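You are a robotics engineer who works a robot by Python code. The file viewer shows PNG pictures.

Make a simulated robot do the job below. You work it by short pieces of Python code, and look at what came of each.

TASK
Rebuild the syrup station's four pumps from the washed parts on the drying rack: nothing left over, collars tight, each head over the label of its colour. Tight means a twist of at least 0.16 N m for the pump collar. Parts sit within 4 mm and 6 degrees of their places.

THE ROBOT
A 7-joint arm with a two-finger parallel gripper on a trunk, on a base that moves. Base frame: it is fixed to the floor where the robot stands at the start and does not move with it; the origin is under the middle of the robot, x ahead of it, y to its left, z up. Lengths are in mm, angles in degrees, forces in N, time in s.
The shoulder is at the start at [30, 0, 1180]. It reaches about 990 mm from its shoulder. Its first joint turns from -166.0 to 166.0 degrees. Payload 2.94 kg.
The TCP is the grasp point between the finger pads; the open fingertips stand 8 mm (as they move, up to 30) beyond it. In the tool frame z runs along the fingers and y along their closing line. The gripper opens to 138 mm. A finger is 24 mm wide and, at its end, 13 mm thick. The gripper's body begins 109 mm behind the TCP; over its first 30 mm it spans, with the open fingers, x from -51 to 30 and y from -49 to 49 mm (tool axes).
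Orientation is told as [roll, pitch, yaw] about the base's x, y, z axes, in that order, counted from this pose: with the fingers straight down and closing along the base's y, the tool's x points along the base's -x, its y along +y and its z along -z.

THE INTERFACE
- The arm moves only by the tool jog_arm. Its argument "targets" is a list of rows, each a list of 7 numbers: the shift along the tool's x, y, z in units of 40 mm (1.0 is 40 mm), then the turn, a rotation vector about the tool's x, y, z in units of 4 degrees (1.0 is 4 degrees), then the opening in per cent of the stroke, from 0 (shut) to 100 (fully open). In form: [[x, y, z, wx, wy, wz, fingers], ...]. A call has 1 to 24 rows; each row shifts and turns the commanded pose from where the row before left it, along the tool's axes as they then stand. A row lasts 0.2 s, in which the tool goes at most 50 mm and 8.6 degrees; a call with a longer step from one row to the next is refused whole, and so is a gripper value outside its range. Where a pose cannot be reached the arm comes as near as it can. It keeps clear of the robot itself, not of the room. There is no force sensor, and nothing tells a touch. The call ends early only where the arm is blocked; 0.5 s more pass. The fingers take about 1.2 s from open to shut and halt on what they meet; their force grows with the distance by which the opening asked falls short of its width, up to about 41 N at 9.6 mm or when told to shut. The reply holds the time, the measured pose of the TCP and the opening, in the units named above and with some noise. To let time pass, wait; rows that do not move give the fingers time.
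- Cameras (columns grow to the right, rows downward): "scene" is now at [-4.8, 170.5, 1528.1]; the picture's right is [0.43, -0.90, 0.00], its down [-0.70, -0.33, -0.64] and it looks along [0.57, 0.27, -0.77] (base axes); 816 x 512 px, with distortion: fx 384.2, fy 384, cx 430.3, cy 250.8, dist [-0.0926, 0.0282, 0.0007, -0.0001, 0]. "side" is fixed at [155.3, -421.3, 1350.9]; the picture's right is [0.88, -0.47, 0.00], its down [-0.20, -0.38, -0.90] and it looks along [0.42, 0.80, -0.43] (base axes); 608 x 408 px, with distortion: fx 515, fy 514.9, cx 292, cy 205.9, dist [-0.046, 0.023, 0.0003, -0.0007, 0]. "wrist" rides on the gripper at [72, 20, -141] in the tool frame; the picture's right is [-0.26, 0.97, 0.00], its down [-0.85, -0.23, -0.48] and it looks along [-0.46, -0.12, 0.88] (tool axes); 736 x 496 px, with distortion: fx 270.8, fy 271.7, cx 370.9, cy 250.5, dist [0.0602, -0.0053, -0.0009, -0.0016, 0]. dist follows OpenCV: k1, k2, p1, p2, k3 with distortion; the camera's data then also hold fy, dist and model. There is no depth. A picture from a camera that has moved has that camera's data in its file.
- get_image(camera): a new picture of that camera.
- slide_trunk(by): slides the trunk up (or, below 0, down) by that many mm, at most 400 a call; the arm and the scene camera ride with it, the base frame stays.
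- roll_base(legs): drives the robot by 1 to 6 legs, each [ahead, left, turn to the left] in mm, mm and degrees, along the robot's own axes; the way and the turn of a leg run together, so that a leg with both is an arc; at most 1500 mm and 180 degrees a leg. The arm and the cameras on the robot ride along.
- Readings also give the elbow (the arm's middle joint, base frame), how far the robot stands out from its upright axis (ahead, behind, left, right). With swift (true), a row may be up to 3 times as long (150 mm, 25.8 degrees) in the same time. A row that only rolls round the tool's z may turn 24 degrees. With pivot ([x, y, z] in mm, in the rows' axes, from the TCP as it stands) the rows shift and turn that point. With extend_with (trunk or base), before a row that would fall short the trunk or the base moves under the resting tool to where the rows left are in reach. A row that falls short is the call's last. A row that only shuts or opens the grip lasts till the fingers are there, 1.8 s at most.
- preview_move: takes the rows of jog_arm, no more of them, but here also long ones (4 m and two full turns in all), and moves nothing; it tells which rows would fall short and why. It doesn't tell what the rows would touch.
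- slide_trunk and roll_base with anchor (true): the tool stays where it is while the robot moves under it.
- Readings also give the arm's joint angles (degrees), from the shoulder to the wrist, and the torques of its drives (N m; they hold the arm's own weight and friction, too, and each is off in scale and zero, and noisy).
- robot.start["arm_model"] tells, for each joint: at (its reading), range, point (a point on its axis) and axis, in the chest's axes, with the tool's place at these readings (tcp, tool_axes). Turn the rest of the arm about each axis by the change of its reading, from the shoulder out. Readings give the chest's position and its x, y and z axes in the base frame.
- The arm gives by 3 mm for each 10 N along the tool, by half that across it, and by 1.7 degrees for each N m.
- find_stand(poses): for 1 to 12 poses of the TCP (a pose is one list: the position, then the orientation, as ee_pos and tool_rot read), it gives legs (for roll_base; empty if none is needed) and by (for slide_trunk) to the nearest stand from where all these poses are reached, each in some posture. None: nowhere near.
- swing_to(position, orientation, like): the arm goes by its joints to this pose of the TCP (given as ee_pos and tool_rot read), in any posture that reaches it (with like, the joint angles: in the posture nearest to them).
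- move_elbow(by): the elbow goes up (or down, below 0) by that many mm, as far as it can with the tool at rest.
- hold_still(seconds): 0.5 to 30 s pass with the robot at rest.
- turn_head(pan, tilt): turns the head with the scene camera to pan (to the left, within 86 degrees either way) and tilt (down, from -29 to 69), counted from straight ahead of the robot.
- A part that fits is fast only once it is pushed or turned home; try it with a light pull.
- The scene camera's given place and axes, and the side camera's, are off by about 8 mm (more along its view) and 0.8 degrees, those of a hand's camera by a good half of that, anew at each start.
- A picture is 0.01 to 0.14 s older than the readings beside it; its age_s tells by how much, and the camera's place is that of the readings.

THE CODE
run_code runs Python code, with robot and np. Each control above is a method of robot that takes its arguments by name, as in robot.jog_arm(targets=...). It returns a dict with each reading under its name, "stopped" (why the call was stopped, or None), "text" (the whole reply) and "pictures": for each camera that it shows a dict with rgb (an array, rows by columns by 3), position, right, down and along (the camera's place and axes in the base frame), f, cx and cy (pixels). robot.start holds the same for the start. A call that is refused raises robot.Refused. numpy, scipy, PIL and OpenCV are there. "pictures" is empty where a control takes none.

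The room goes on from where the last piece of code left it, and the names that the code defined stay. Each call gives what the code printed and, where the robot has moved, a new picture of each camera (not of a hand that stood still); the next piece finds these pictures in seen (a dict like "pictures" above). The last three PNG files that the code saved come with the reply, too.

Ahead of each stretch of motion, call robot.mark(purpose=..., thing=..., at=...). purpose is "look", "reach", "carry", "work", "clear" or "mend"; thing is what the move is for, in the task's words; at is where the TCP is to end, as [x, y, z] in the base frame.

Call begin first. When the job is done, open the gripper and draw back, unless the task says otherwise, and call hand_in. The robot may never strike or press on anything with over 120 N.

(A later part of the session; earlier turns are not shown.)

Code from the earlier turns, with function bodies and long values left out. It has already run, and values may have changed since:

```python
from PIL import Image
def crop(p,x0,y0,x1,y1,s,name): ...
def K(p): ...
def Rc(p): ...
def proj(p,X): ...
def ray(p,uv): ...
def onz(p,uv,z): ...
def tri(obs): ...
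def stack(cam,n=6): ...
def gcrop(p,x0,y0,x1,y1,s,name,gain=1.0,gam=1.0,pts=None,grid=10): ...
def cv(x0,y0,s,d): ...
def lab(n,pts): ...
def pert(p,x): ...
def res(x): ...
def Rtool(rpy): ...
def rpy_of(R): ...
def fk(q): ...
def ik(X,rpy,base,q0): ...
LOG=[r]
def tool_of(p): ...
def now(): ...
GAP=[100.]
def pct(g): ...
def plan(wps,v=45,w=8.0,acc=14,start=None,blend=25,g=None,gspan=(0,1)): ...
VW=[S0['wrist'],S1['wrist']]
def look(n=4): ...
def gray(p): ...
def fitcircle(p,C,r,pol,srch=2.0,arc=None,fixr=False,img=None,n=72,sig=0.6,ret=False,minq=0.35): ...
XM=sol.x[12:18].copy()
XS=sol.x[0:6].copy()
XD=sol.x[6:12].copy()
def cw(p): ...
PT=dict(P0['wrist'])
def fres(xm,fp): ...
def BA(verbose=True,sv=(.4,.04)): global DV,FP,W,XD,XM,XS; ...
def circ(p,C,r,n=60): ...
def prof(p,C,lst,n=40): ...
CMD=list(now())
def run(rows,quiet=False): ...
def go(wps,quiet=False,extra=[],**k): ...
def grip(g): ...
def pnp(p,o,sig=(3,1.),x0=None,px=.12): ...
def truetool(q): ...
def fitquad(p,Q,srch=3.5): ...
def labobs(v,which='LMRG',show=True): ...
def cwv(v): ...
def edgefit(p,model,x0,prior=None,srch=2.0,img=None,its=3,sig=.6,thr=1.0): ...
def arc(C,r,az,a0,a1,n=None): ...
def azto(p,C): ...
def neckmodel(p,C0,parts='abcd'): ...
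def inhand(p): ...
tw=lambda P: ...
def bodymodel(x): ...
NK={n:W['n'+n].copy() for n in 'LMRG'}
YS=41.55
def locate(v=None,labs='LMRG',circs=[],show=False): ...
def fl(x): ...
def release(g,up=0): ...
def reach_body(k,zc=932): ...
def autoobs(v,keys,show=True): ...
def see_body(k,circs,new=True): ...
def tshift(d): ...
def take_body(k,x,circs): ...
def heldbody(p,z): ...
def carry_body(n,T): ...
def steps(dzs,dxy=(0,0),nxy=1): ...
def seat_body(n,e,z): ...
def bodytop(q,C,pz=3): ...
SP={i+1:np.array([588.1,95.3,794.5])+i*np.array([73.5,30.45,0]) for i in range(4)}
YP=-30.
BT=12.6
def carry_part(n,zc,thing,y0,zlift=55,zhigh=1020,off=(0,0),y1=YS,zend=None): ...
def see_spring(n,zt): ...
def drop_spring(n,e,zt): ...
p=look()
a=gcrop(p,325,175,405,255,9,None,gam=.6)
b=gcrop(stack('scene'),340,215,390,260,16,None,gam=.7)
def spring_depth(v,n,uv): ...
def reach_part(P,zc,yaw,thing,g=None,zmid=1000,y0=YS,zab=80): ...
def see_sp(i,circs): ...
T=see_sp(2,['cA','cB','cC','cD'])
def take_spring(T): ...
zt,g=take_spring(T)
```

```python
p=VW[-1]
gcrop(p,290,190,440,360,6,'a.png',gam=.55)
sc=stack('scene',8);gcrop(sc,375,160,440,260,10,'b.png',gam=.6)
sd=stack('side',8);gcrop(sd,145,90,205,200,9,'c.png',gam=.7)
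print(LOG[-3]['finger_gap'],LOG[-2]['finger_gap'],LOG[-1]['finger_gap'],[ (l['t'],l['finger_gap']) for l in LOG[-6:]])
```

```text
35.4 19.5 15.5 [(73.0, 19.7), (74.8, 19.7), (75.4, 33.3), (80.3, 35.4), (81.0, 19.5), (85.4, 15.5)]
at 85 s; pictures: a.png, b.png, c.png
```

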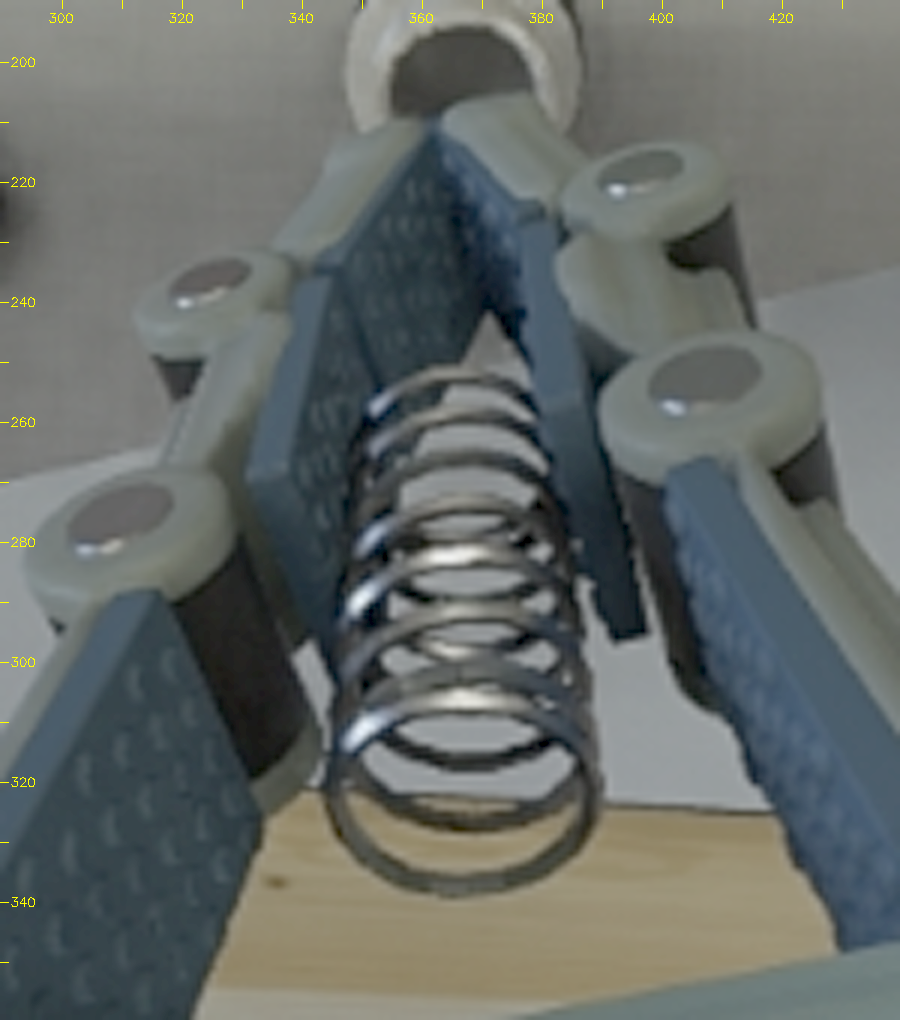

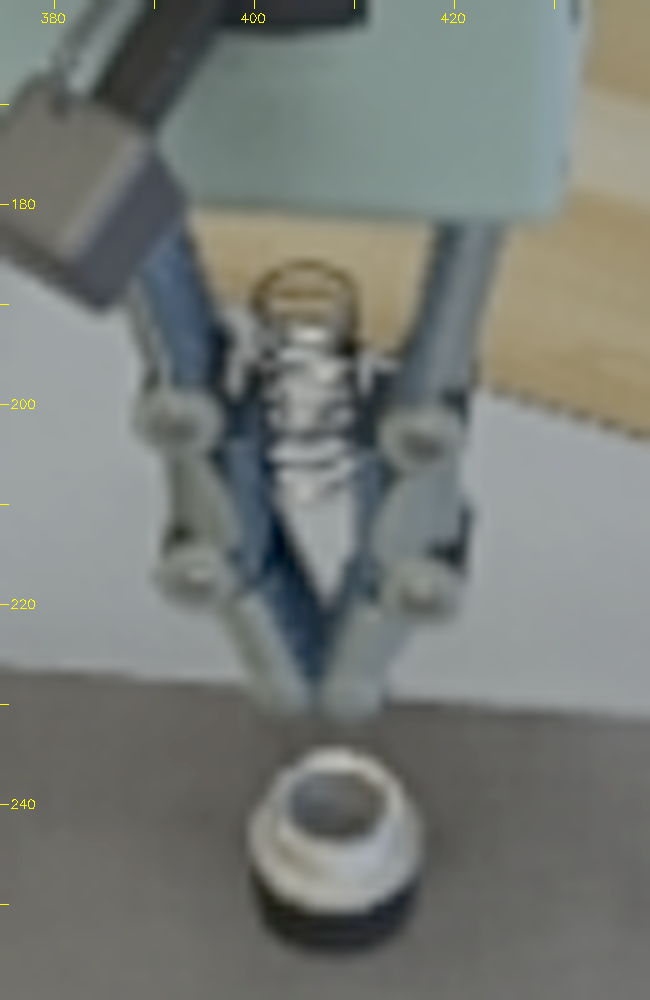

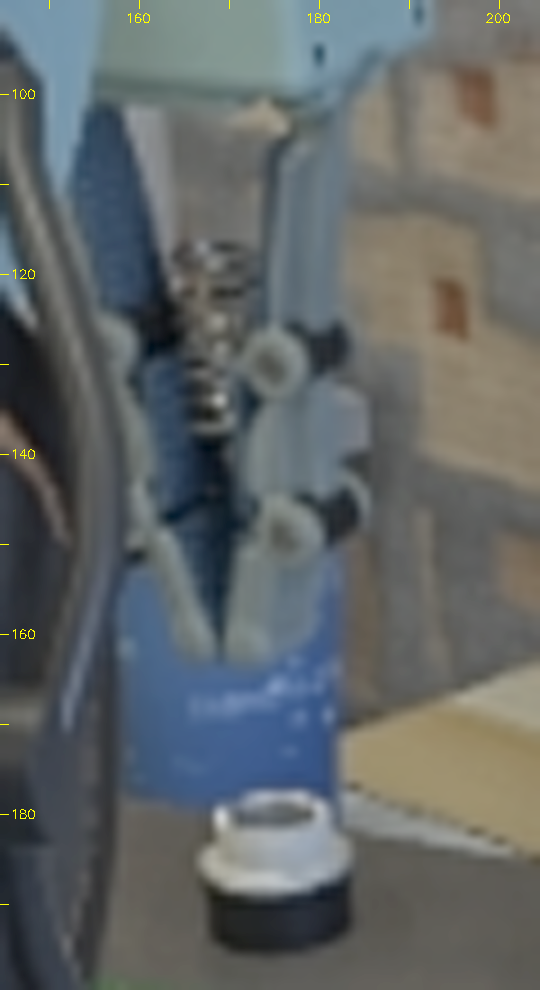

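```python
def tcirc(C,ax,r,az,a0,a1,n=None):
    ax=np.array(ax,float)/np.linalg.norm(ax); P=arc([0,0,0],r,az,a0,a1,n); P[:,2]=-(P[:,0]*ax[0]+P[:,1]*ax[1])/ax[2]; return C+P
# radius of the spring from views where it stood on its peg
for v,i in ((22,1),(27,2)):
    q=cwv(v); az=azto(q,SP[i])
    def m(x):
        T=np.array([x[0],x[1],794.5]); return [(arc(T,x[2],az,80,280),T,0)]
    x,e,pts=edgefit(q,m,np.r_[SP[i][:2],9.3],srch=1.2);print(v,(x[:2]-SP[i][:2]).round(2),x[2].round(2),round(e,2))
p=VW[28]; qh=inhand(p)
uvT=np.array([367.1,321.3]);d=ray(qh,uvT)
for R0 in (9,9.2,9.4):
    T0=qh['position']+d*112
    def m(x):
        T=np.array(x[:3]);ax=np.array([x[3],x[4],1]);ax/=np.linalg.norm(ax);B=T+ax*41;az=azto(qh,T)
        return [(tcirc(T,ax,R0,az,85,275),T,1),(tcirc(B,ax,R0,az,-10,45),B,1)]
    x,e,pts=edgefit(qh,m,np.r_[T0,0,0],prior=np.array([9,9,9,.2,.2]),srch=3,its=4);print(R0,x.round(3),'bottom',(x[:3]+41*np.r_[x[3:5],1]).round(2),round(e,2))
gcrop(p,330,235,405,350,9,'a.png',gam=.6,pts=pts)
X,R=truetool(cwv(28))
for nm_,cam,box,s,f in (('side',pert(sd,XD),(155,105,185,170),14,'b.png'),('scene',pert(sc,XS),(392,180,420,235),16,'c.png')):
    T=x[:3];B=T+41*np.r_[x[3:5],1]
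    PP=np.vstack([arc(T,9.2,0,0,345,24),arc(B,9.2,0,0,345,24),[[12,0,29],[-12,0,29]]])
    gcrop(cam,*box,s,f,gam=.7,pts=proj(cam,X+PP@R.T))
```

```text
22 [-0.13 -0.23] 9.47 0.33
27 [-0.28  0.44] 9.49 0.33
9 [  1.281   1.433 -71.479  -0.042  -0.012] bottom [ -0.45   0.95 -30.48] 0.31
9.2 [ -0.466   0.922 -69.683  -0.026  -0.009] bottom [ -1.53   0.57 -28.68] 0.31
9.4 [ -1.893   0.495 -68.137  -0.016  -0.003] bottom [ -2.56   0.37 -27.14] 0.3
at 85 s; pictures: a.png, b.png, c.png
```

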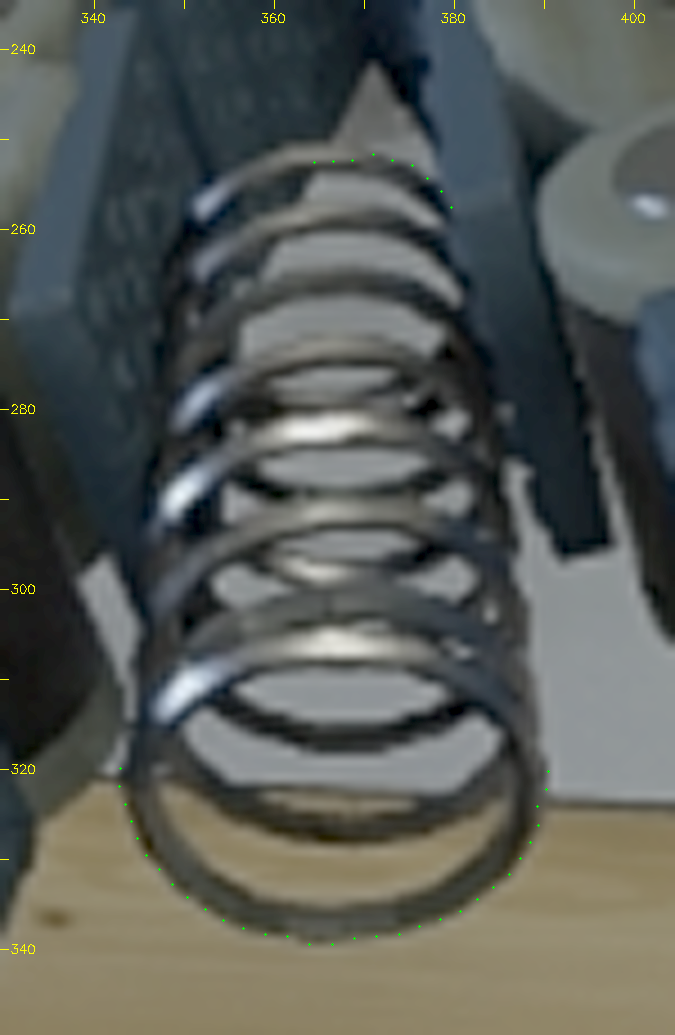

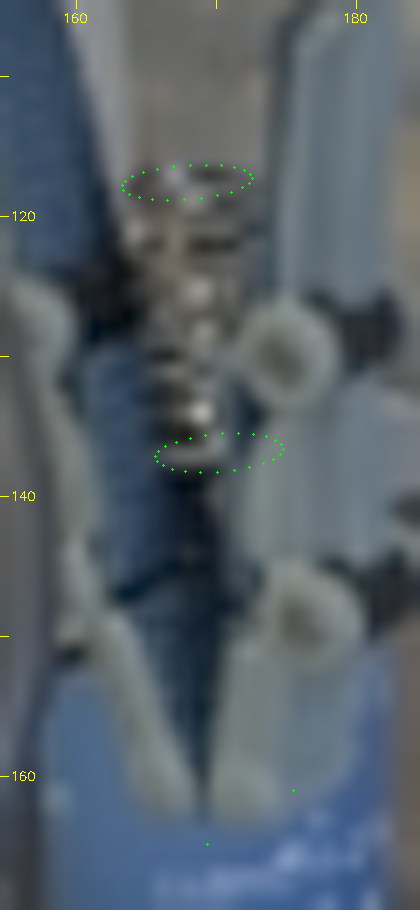

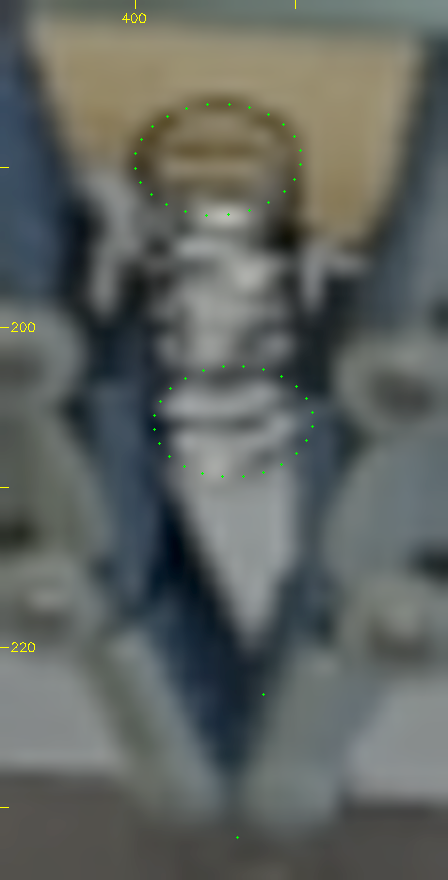

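```python
sd=stack('side',24);sc=stack('scene',24);pw=stack('wrist',12)
gcrop(sd,150,108,188,168,18,'a.png',gam=.8,grid=2)
gcrop(sc,385,180,427,236,18,'b.png',gam=.7,grid=2)
gcrop(pw,290,200,435,345,8,'c.png',gam=.6)
q=pert(PT,XM)
for nm_,uv,sx in (('R mid low near',(508,213.7),1),('R mid up near',(552.6,245.1),1),('R mid low far',(509.1,254.6),-1),('L mid low near',(226.6,281.4),1),('L mid up near',(186.6,332.9),1),('L mid up far',(218.9,364.6),-1),('L mid low far',(250.1,317.1),-1)):
    d=ray(q,uv);t=(sx*11.75-q['position'][0])/d[0];print(nm_,(q['position']+t*d).round(1))
```

```text
R mid low near [ 11.8  70.5 -32.8]
R mid up near [ 11.8  71.7 -64.3]
R mid low far [-11.8  71.3 -30.6]
L mid low near [ 11.7 -71.  -31.8]
L mid up near [ 11.8 -69.7 -67.4]
L mid up far [-11.8 -71.1 -63.8]
L mid low far [-11.8 -68.9 -34.1]
at 85 s; pictures: a.png, b.png, c.png
```

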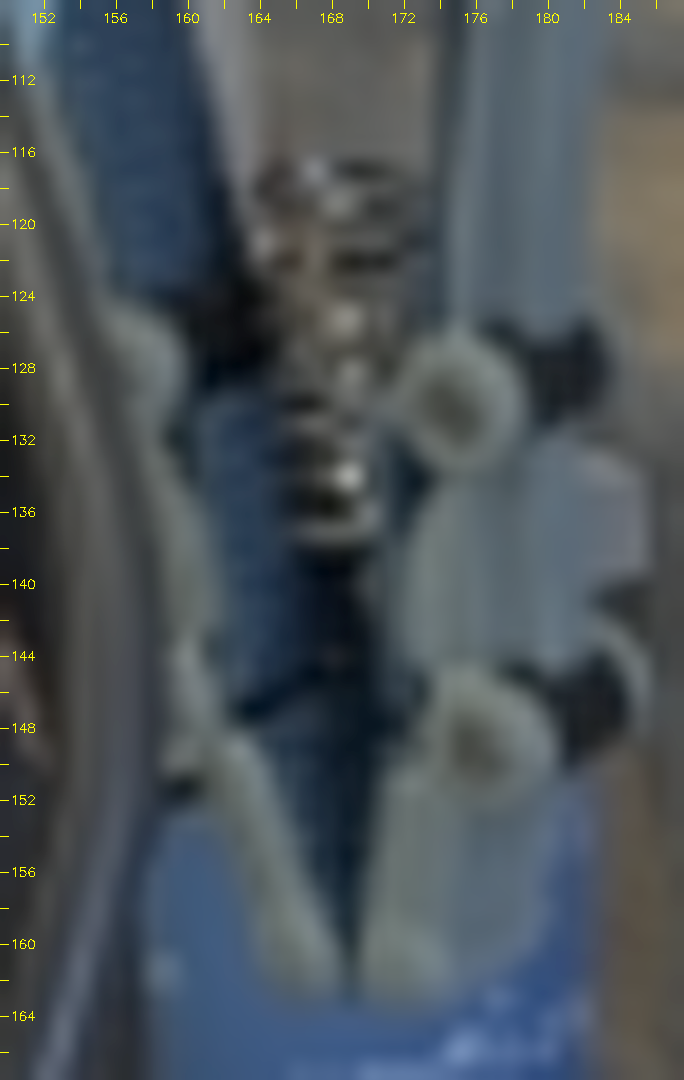

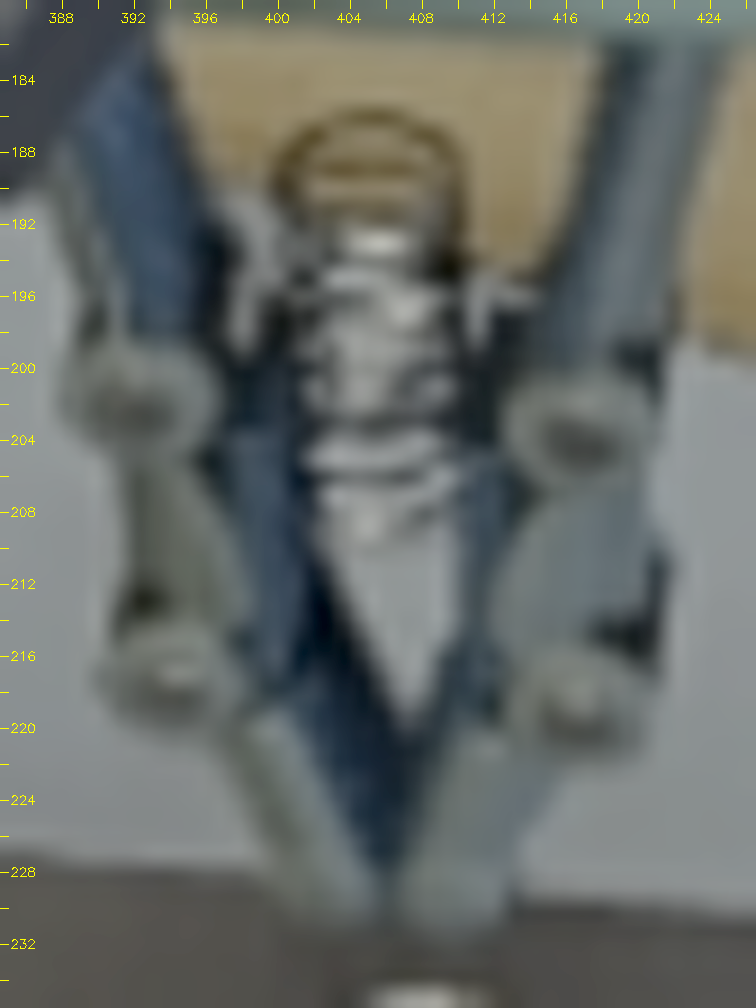

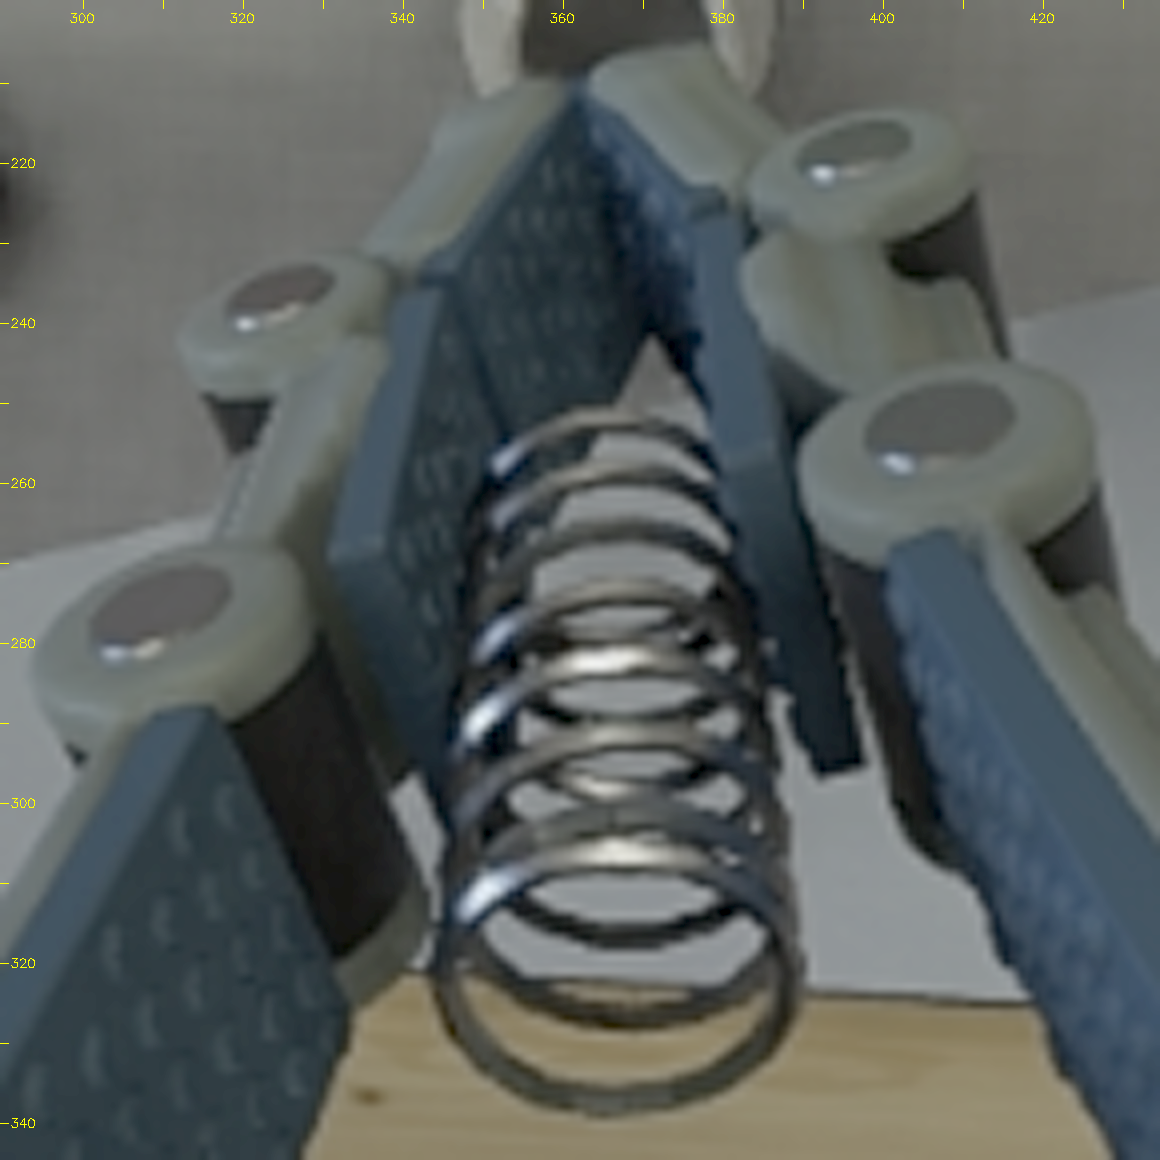

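```python
qh=inhand(pw); X,R=truetool(cwv(28)); qd=pert(sd,XD); qs=pert(sc,XS)
def onx(uv,x): d=ray(qh,uv); return qh['position']+d*(x-qh['position'][0])/d[0]
pw_=dict(Ru=(407.06,252.06),Rl=(396.06,218.06),Lu=(309.56,275.44),Ll=(324.56,236.06))
ps_=dict(Ru=(392.14,202.03),Rl=(393.86,217.75),Lu=(416.75,204.03),Ll=(416.75,219.08)); pd_=dict(Lu=(174.3,129.86),Ll=(176.03,148.75))
for xp in (13,14,15,16):
    P={k:onx(v,xp) for k,v in pw_.items()}
    print(xp,'mid y',((P['Ru'][1]+P['Lu'][1])/2).round(2),((P['Rl'][1]+P['Ll'][1])/2).round(2),'z',P['Lu'][2].round(1),P['Ru'][2].round(1),P['Ll'][2].round(1),
      'scene',np.mean([ps_[k]-proj(qs,X+R@P[k])[0] for k in ps_],0).round(2),'side',np.mean([pd_[k]-proj(qd,X+R@P[k])[0] for k in pd_],0).round(2))
print('mid pad corners',onx((379.8,258.06),11.75).round(2),onx((337.7,268.5),11.75).round(2),onx((391.7,296.5),-11.75).round(2))
for R0 in (9.2,9.35,9.5,9.65):
    def m(x):
        T=np.array(x[:3]);ax=np.array([x[3],x[4],1]);ax/=np.linalg.norm(ax);B=T+ax*41;az=azto(qh,T)
        return [(tcirc(T,ax,R0,az,85,275),T,1),(tcirc(B,ax,R0,az,-10,45),B,1)]
    x,e,pts=edgefit(qh,m,np.r_[-1.5,.5,-68.5,-.02,0],prior=np.array([9,9,9,.2,.2]),srch=2,its=4)
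    T=x[:3];B=T+41*np.r_[x[3:5],1]
    ft=lambda cam,C:proj(cam,X+arc(C,R0,0,0,355,72)@R.T)
    print(R0,x.round(3),'bottom',B.round(2),'| side top',ft(qd,T-[0,0,.5])[:,1].min().round(2),'bot',ft(qd,B+[0,0,.5])[:,1].max().round(2),'left',ft(qd,T)[:,0].min().round(2),'| scene top',ft(qs,T)[:,1].min().round(2),ft(qs,T)[:,0].mean().round(2))
g=gray(sd);print([(y,round(g[y,167:171].mean())) for y in list(range(113,121))+list(range(134,141))])
g=gray(sc);print([(y,round(g[y,404:407].mean())) for y in range(183,192)])
```

```text
13 mid y 0.23 0.02 z -47.9 -47.7 -7.6 scene [-0.22 -0.64] side [-0.21 -0.53]
14 mid y 0.6 0.4 z -49.6 -49.5 -10.0 scene [ 0.1 -0.2] side [0.47 0.34]
15 mid y 0.97 0.77 z -51.4 -51.2 -12.4 scene [0.42 0.23] side [1.16 1.22]
16 mid y 1.33 1.14 z -53.1 -53.0 -14.9 scene [0.75 0.67] side [1.85 2.1 ]
mid pad corners [ 11.75  10.18 -45.13] [ 11.75  -9.52 -45.5 ] [-11.75  10.26 -43.53]
9.2 [ -0.332   0.949 -69.791  -0.029  -0.007] bottom [ -1.51   0.68 -28.79] | side top 115.43 bot 137.84 left 162.54 | scene top 185.85 404.71
9.35 [ -1.487   0.615 -68.579  -0.019  -0.004] bottom [ -2.26   0.45 -27.58] | side top 115.86 bot 138.33 left 162.99 | scene top 185.89 405.02
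9.5 [ -2.866   0.206 -67.159  -0.007   0.001] bottom [ -3.14   0.23 -26.16] | side top 116.36 bot 138.9 left 163.54 | scene top 185.94 405.38
9.65 [ -4.213  -0.175 -65.805   0.008   0.002] bottom [ -3.89  -0.08 -24.8 ] | side top 116.83 bot 139.47 left 164.07 | scene top 185.97 405.72
[(113, 74), (114, 73), (115, 75), (116, 75), (117, 63), (118, 77), (119, 72), (120, 59), (134, 83), (135, 42), (136, 46), (137, 68), (138, 26), (139, 16), (140, 23)]
[(183, 107), (184, 107), (185, 105), (186, 58), (187, 86), (188, 80), (189, 57), (190, 88), (191, 61)]
at 85 s; pictures: none, as the robot has not moved
```

```python
def bodyxy(v,n,full=True):
    q=cwv(v); C=NK[n]+[0,0,BT]; az=azto(q,C)
    def m(x):
        T=np.array([x[0],x[1],C[2]]); o=[(arc(T,10.6,az,-180,174) if full else arc(T,10.6,az,-75,75),T,1)]
        if not full: o.append((arc(T+[0,0,-12.6],16.9,az,-50,50),T+[0,0,-12.6],-1))
        return o
    x,e,pts=edgefit(q,m,C[:2]); return np.r_[x,C[2]],e
for v in (16,20,24,25,26): C,e=bodyxy(v,'M');print(v,(C-NK['M']).round(2),round(e,2))
CM,e=bodyxy(28,'M',False);print((CM-NK['M']).round(2),e)
SB=np.array([-2.6,.35,-27])
X,R=truetool(cwv(28)); e=X+R@SB-CM; print(e)
robot.mark(purpose='mend',thing='spring that slid up in the fingers, into the mint pump',at=[421,593,959])
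r=go([(CMD[0]+[-e[0],-e[1],-8],YS),(CMD[0]+[-e[0],-e[1],959-X[2]],YS)],v=10,acc=3,blend=3)
def check_sb():
    p=look(8); X,R,q=locate(); v=len(VW)-1; C,e_=bodyxy(v,'M',False); qh=inhand(p); R0=9.43
    def m(x):
        T=np.array(x[:3]);ax=np.array([x[3],x[4],1]);ax/=np.linalg.norm(ax);B=T+ax*41;az=azto(qh,T)
        return [(tcirc(T,ax,R0,az,85,275),T,1),(tcirc(B,ax,R0,az,-10,45),B,1)]
    x,e2,pts=edgefit(qh,m,np.r_[-2.2,.4,-67.8,-.012,0],prior=np.array([9,9,9,.2,.2]),srch=2.5,its=4)
    print('spring in hand',x.round(3),round(e2,2),'body',(C-NK['M']).round(2),'spring bottom - bore',(X+R@SB-C).round(2),'tips above',(X[2]-30-C[2]).round(1))
    gcrop(p,310,175,430,350,5,'a.png',gam=.6,pts=np.vstack([pts,circ(q,C,10.6,30)])); return X+R@SB-C
e=check_sb()
```

```text
16 [ 0.38 -0.82 12.6 ] 0.23
20 [ 0.64 -0.93 12.6 ] 0.31
24 [-0.15 -0.29 12.6 ] 0.21
25 [-0.33 -0.26 12.6 ] 0.33
26 [-0.32 -0.21 12.6 ] 0.33
[ 0.19 -0.48 12.6 ] 0.22423182672559389
[ 0.17946353  1.57335912 95.16612207]
t 87.1 tcp [423.43 593.09 957.71] [-0.09 -0.14 41.64] -cmd [ 0.41 -0.73  0.67] [ 0.03 -0.16  0.09] gap 15.5 
   q [-33.6, 47.4, 19.7, 79.7, -17.5, 55.9, 37.5] tau [-0.9, -19.21, 2.45, -5.69, -0.03, 0.16, -0.07]
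view 29
located [422.62 592.44 958.48] [-0.04 -0.13 41.58] n 16 rms 0.07 dv [-0.26 -0.45 -1.16 -0.02 -0.01 -0.07] true-cmd [-0.4  -1.39  1.44]
spring in hand [ -2.131   0.448 -67.888  -0.015  -0.003] 0.3 body [-0.1 -0.1 12.6] spring bottom - bore [ 1.47 -0.3  58.19] tips above 1.2
at 87 s; pictures: scene, wrist, side, a.png
```

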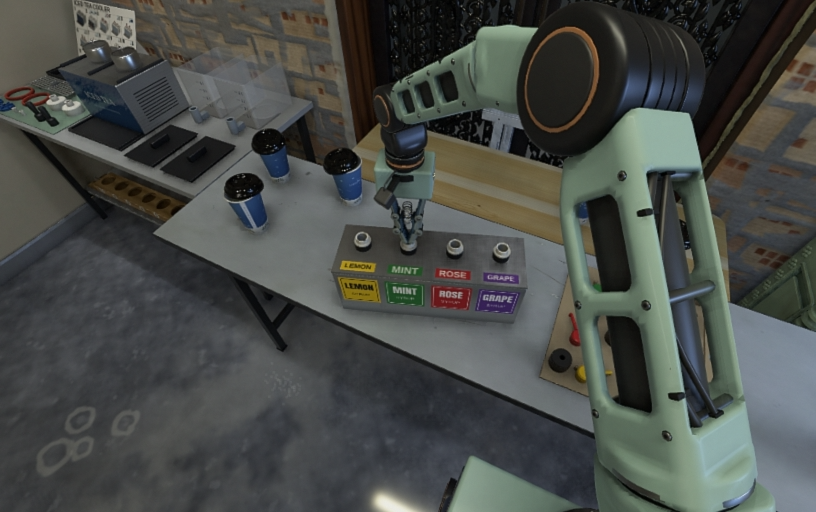

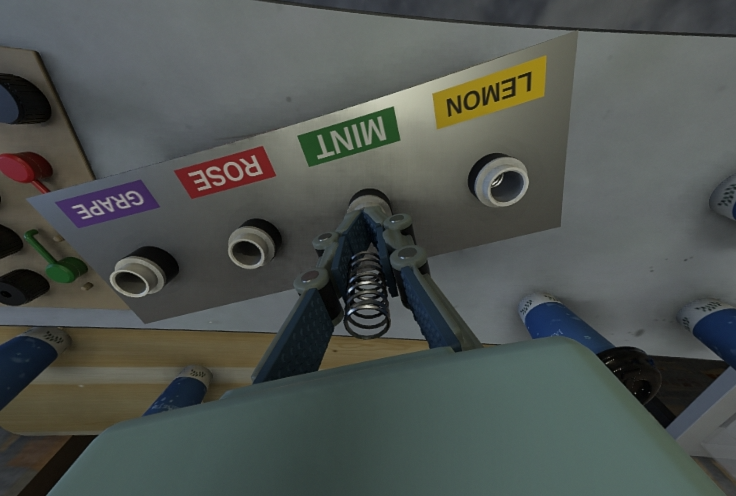

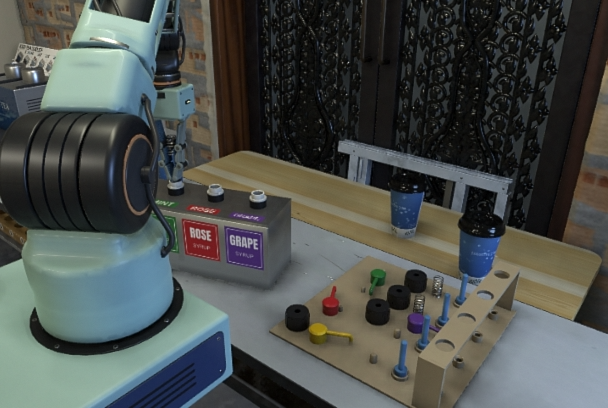

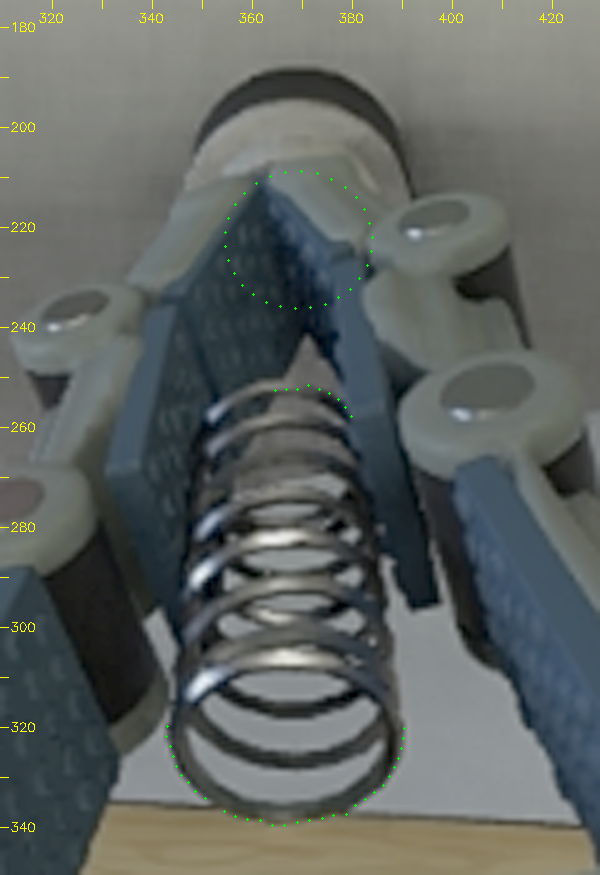

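```python
r=go([(CMD[0]+[-1.15,.15,0],YS)])
e=check_sb()
```

```text
t 87.5 tcp [422.95 593.35 960.38] [-0.   -0.22 41.61] -cmd [ 1.08 -0.63  3.34] [ 0.15 -0.17  0.06] gap 15.5 
   q [-33.5, 47.3, 19.8, 79.7, -17.5, 56.0, 37.5] tau [-0.73, -18.74, 2.45, -5.83, 0.05, 0.35, -0.16]
view 30
located [422.53 592.09 959.24] [-0.02 -0.22 41.58] n 16 rms 0.08 dv [-0.87 -1.36  0.55 -0.    0.03 -0.02] true-cmd [ 0.66 -1.89  2.2 ]
spring in hand [ -2.245   0.414 -67.834  -0.012  -0.003] 0.35 body [ 0.01 -0.27 12.6 ] spring bottom - bore [ 1.25 -0.52 58.95] tips above 1.9
at 88 s; pictures: scene, wrist, side, a.png
```

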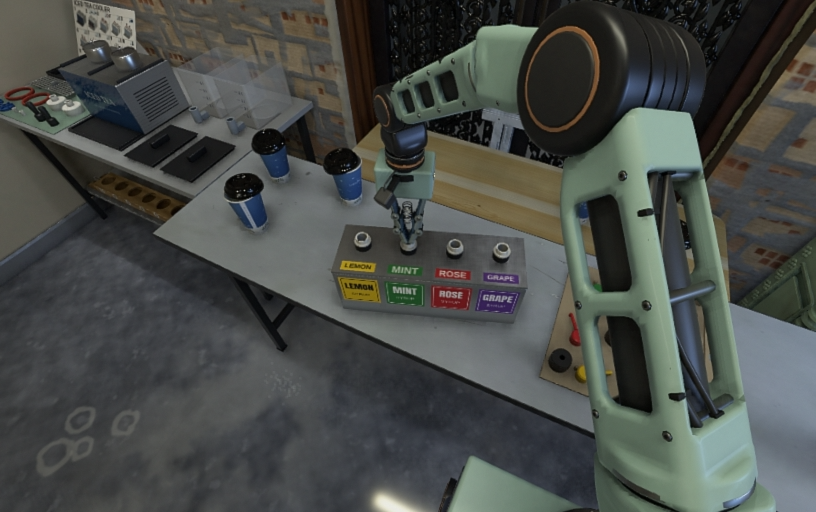

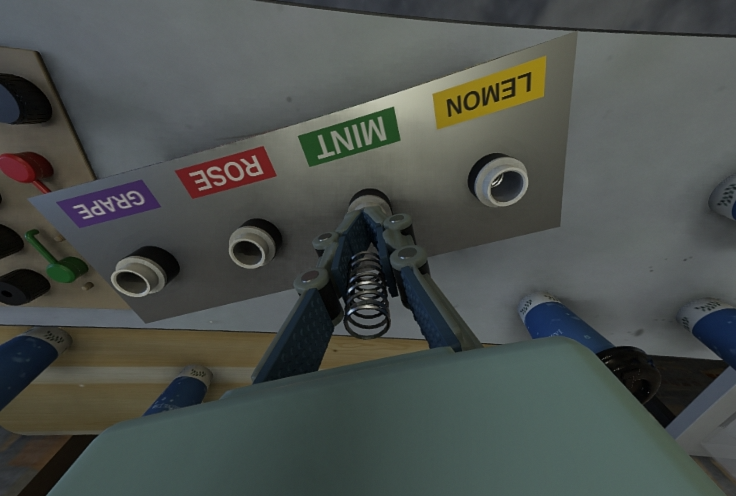

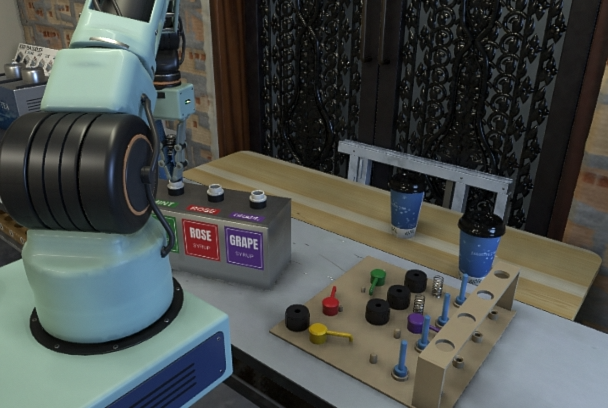

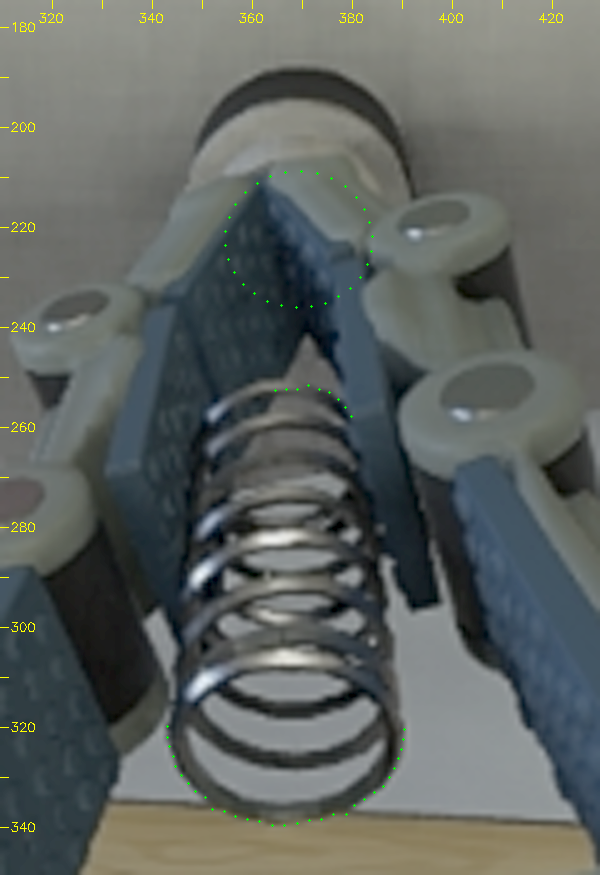

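```python
r=go([(CMD[0]+[-1.05,.5,-.3],YS)])
e=check_sb()
```

```text
t 88.0 tcp [421.12 593.36 960.52] [-0.05 -0.16 41.6 ] -cmd [ 0.3  -1.12  3.78] [ 0.07 -0.15  0.05] gap 15.5 
   q [-33.8, 47.2, 19.7, 79.7, -17.5, 56.0, 37.8] tau [-0.85, -18.21, 2.18, -6.01, -0.07, 0.34, -0.12]
view 31
located [420.34 592.81 959.52] [-0.01 -0.15 41.56] n 16 rms 0.06 dv [-0.16 -1.26  0.43 -0.02 -0.   -0.05] true-cmd [-0.49 -1.67  2.78]
spring in hand [ -2.205   0.429 -67.84   -0.013  -0.003] 0.31 body [-0.06 -0.14 12.6 ] spring bottom - bore [-0.85  0.09 59.22] tips above 2.2
at 88 s; pictures: scene, wrist, side, a.png
```

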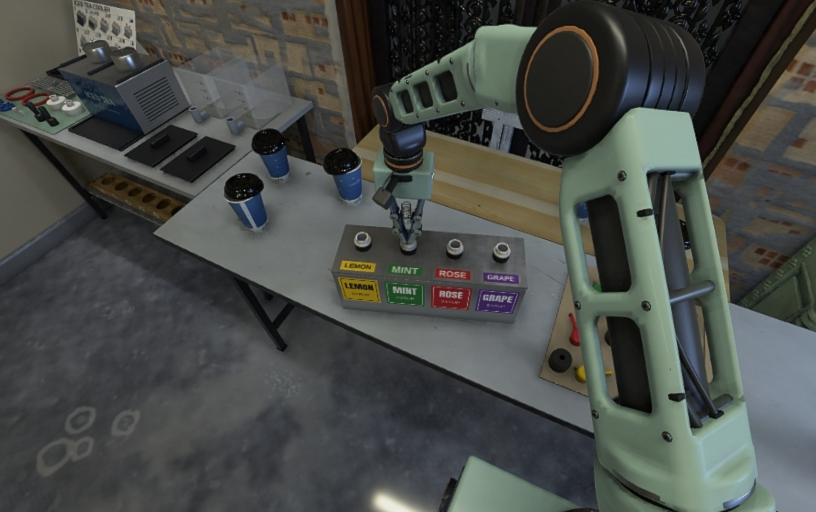

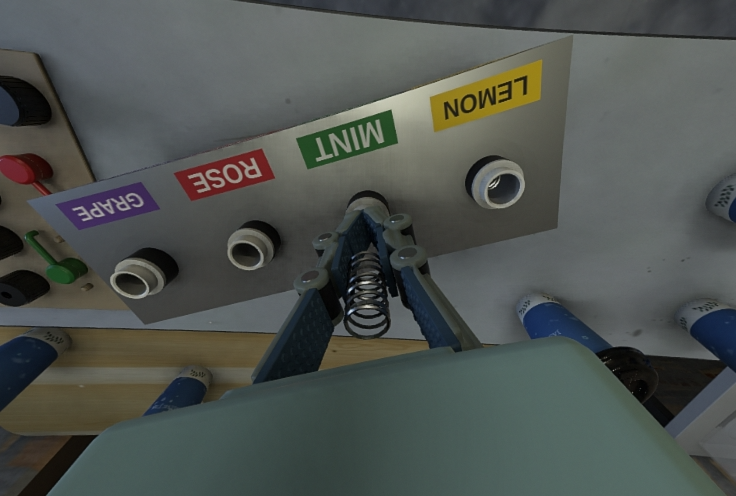

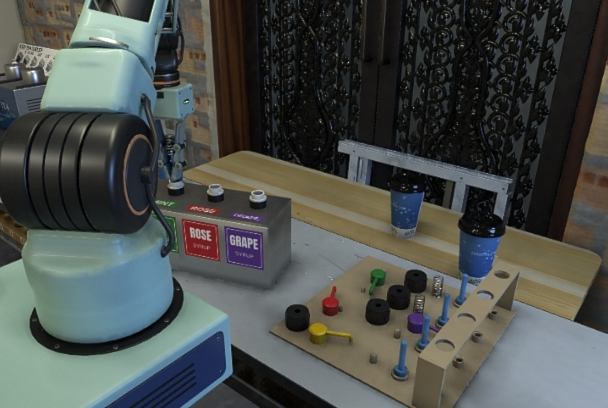

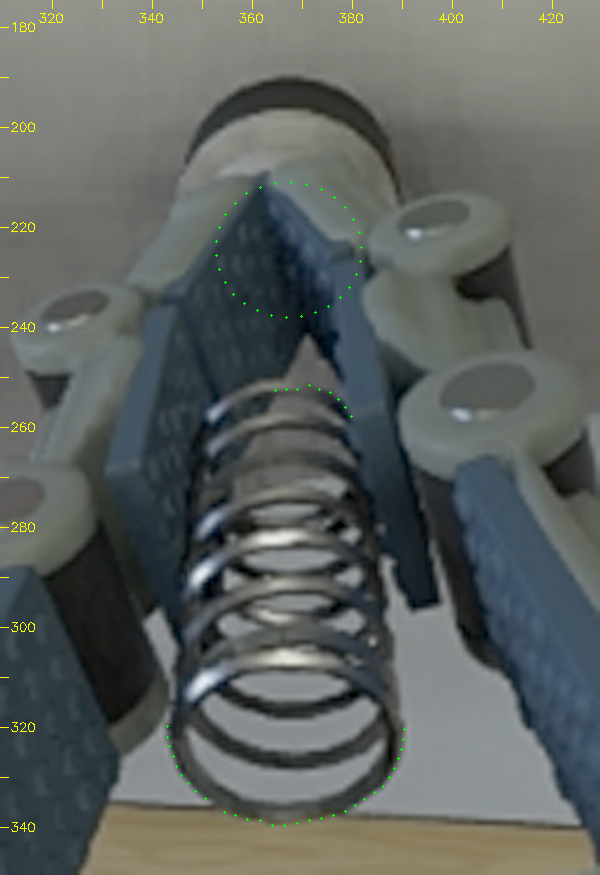

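```python
r=go([(CMD[0]+[.9,-.15,-.3],YS)],extra=[[0,0,0,0,0,0,GAP[0]]]*2+grip(pct(14.4)))
e=check_sb()
```

```text
t 89.1 tcp [423.15 593.57 960.24] [-0.08 -0.17 41.66] -cmd [ 1.43 -0.76  3.8 ] [ 0.05 -0.18  0.11] gap 15.5 
   q [-33.6, 47.5, 19.7, 79.4, -17.5, 56.1, 37.5] tau [-0.77, -18.57, 2.48, -5.87, 0.01, 0.28, -0.12]
view 32
located [422.51 593.15 958.54] [-0.03 -0.16 41.6 ] n 16 rms 0.05 dv [-0.12 -1.43  1.13 -0.02 -0.01 -0.08] true-cmd [ 0.79 -1.18  2.1 ]
spring in hand [ -2.166   0.438 -67.847  -0.014  -0.001] 0.29 body [ 0.07 -0.64 12.6 ] spring bottom - bore [ 1.19  0.93 58.24] tips above 1.2
at 89 s; pictures: scene, wrist, side, a.png
```

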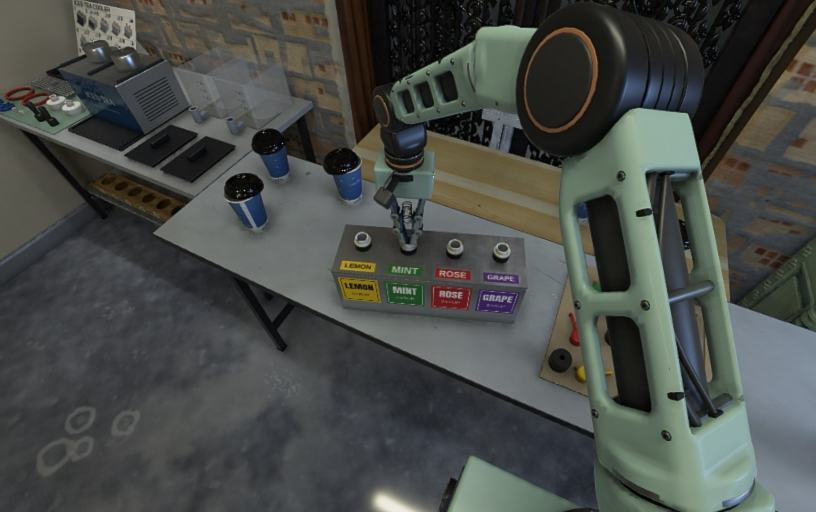

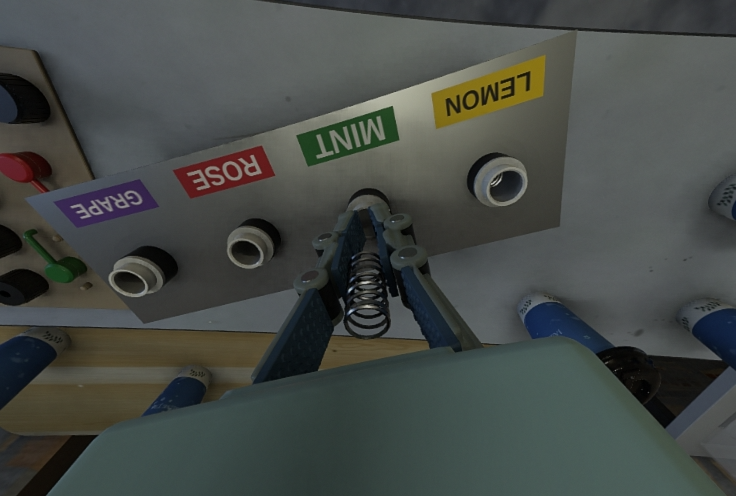

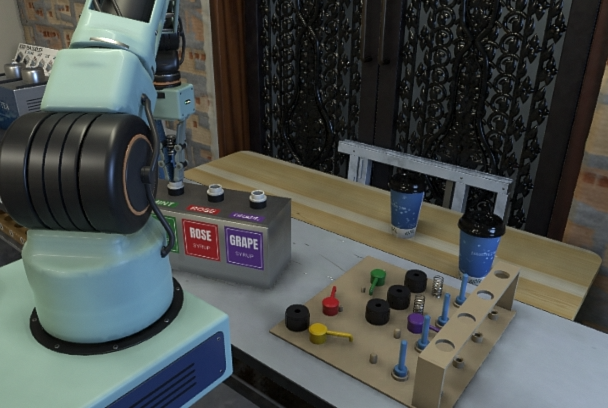

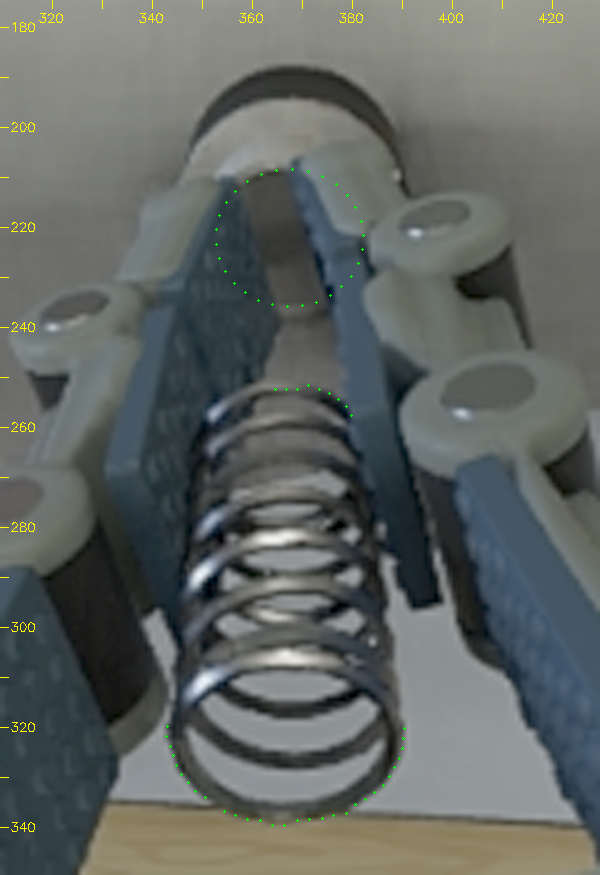

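```python
r=go([(CMD[0]+[-.6,-.45,0],YS)],extra=[[0,0,0,0,0,0,GAP[0]]]*3)
e=check_sb()
X,R=truetool(cwv(len(VW)-1));print((X+R@SB-NK['M']-[.05,-.35,0]).round(2))
```

```text
t 90.0 tcp [422.7  592.34 958.18] [-0.06 -0.13 41.57] -cmd [ 1.57 -1.54  1.74] [ 0.04 -0.13  0.02] gap 15.5 
   q [-33.6, 47.3, 19.7, 79.7, -17.5, 56.0, 37.5] tau [-0.81, -18.62, 2.47, -5.87, 0.02, 0.24, -0.11]
view 33
located [421.84 592.44 958.54] [-0.02 -0.12 41.59] n 16 rms 0.05 dv [ 0.37 -0.43 -0.66 -0.01 -0.04 -0.  ] true-cmd [ 0.72 -1.43  2.1 ]
spring in hand [ -2.376   0.403 -67.692  -0.009  -0.003] 0.28 body [ 0.09 -0.81 12.6 ] spring bottom - bore [ 0.51  0.41 58.24] tips above 1.2
[ 0.55 -0.05 70.84]
at 90 s; pictures: scene, wrist, side, a.png
```

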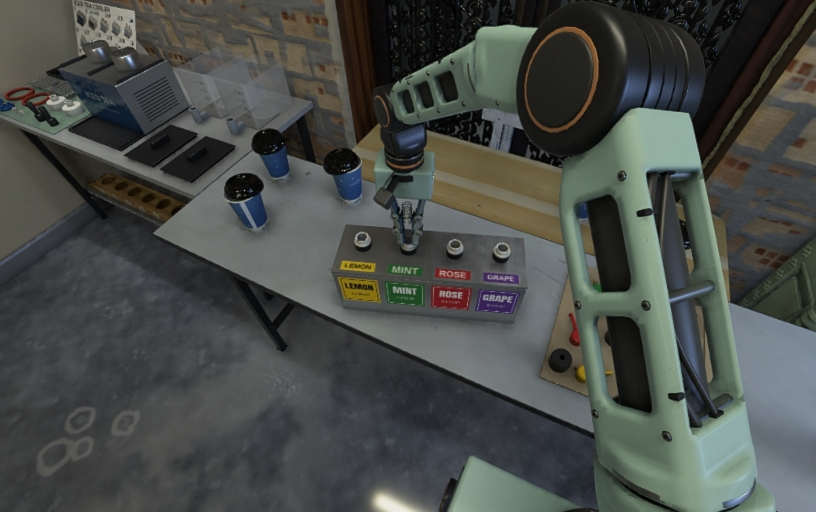

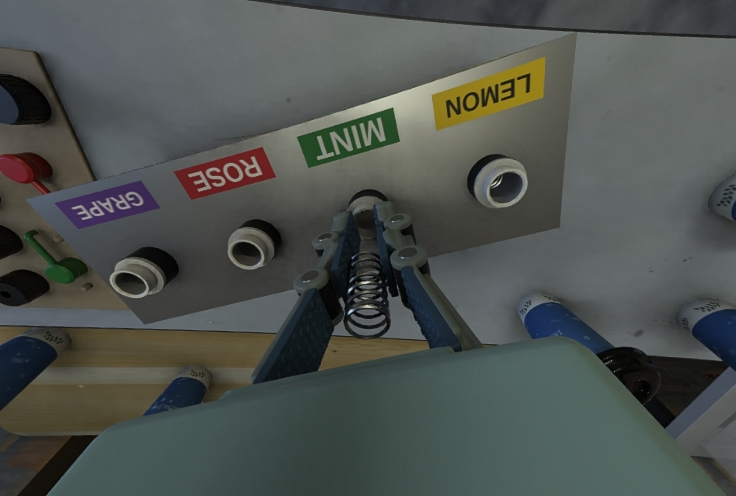

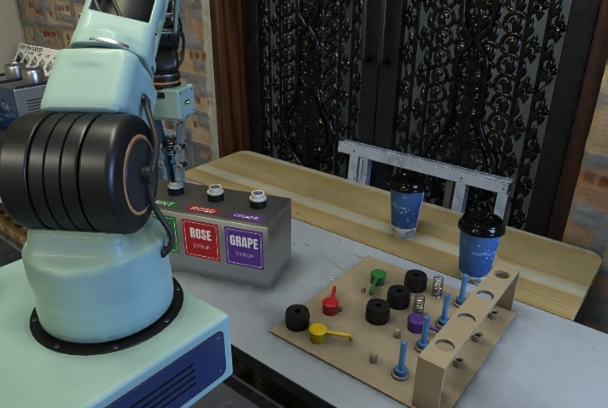

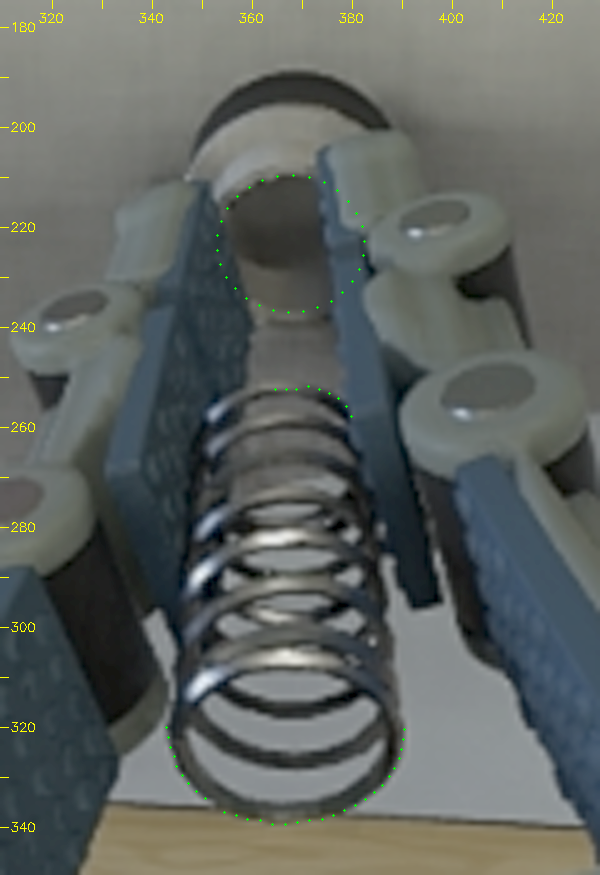

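```python
r=run(grip(pct(30))+[[0,0,0,0,0,0,pct(30)]])
p=look(); locate()
a=gcrop(p,325,175,405,255,9,None,gam=.6);b=gcrop(stack('side'),160,160,196,205,16,None,gam=.7);Image.fromarray(np.hstack([a,b])).save('a.png')
```

```text
t 90.8 tcp [422.71 592.23 958.19] [-0.06 -0.13 41.57] -cmd [ 1.58 -1.64  1.75] [ 0.04 -0.14  0.02] gap 30.3 
   q [-33.6, 47.3, 19.7, 79.7, -17.5, 56.0, 37.5] tau [-0.61, -18.51, 2.6, -5.86, 0.01, 0.25, -0.13]
view 34
located [421.83 592.43 958.53] [-0.03 -0.12 41.59] n 16 rms 0.05 dv [ 0.38 -0.43 -0.65 -0.01 -0.04 -0.  ] true-cmd [ 0.71 -1.45  2.09]
at 92 s; pictures: scene, wrist, side, a.png
```

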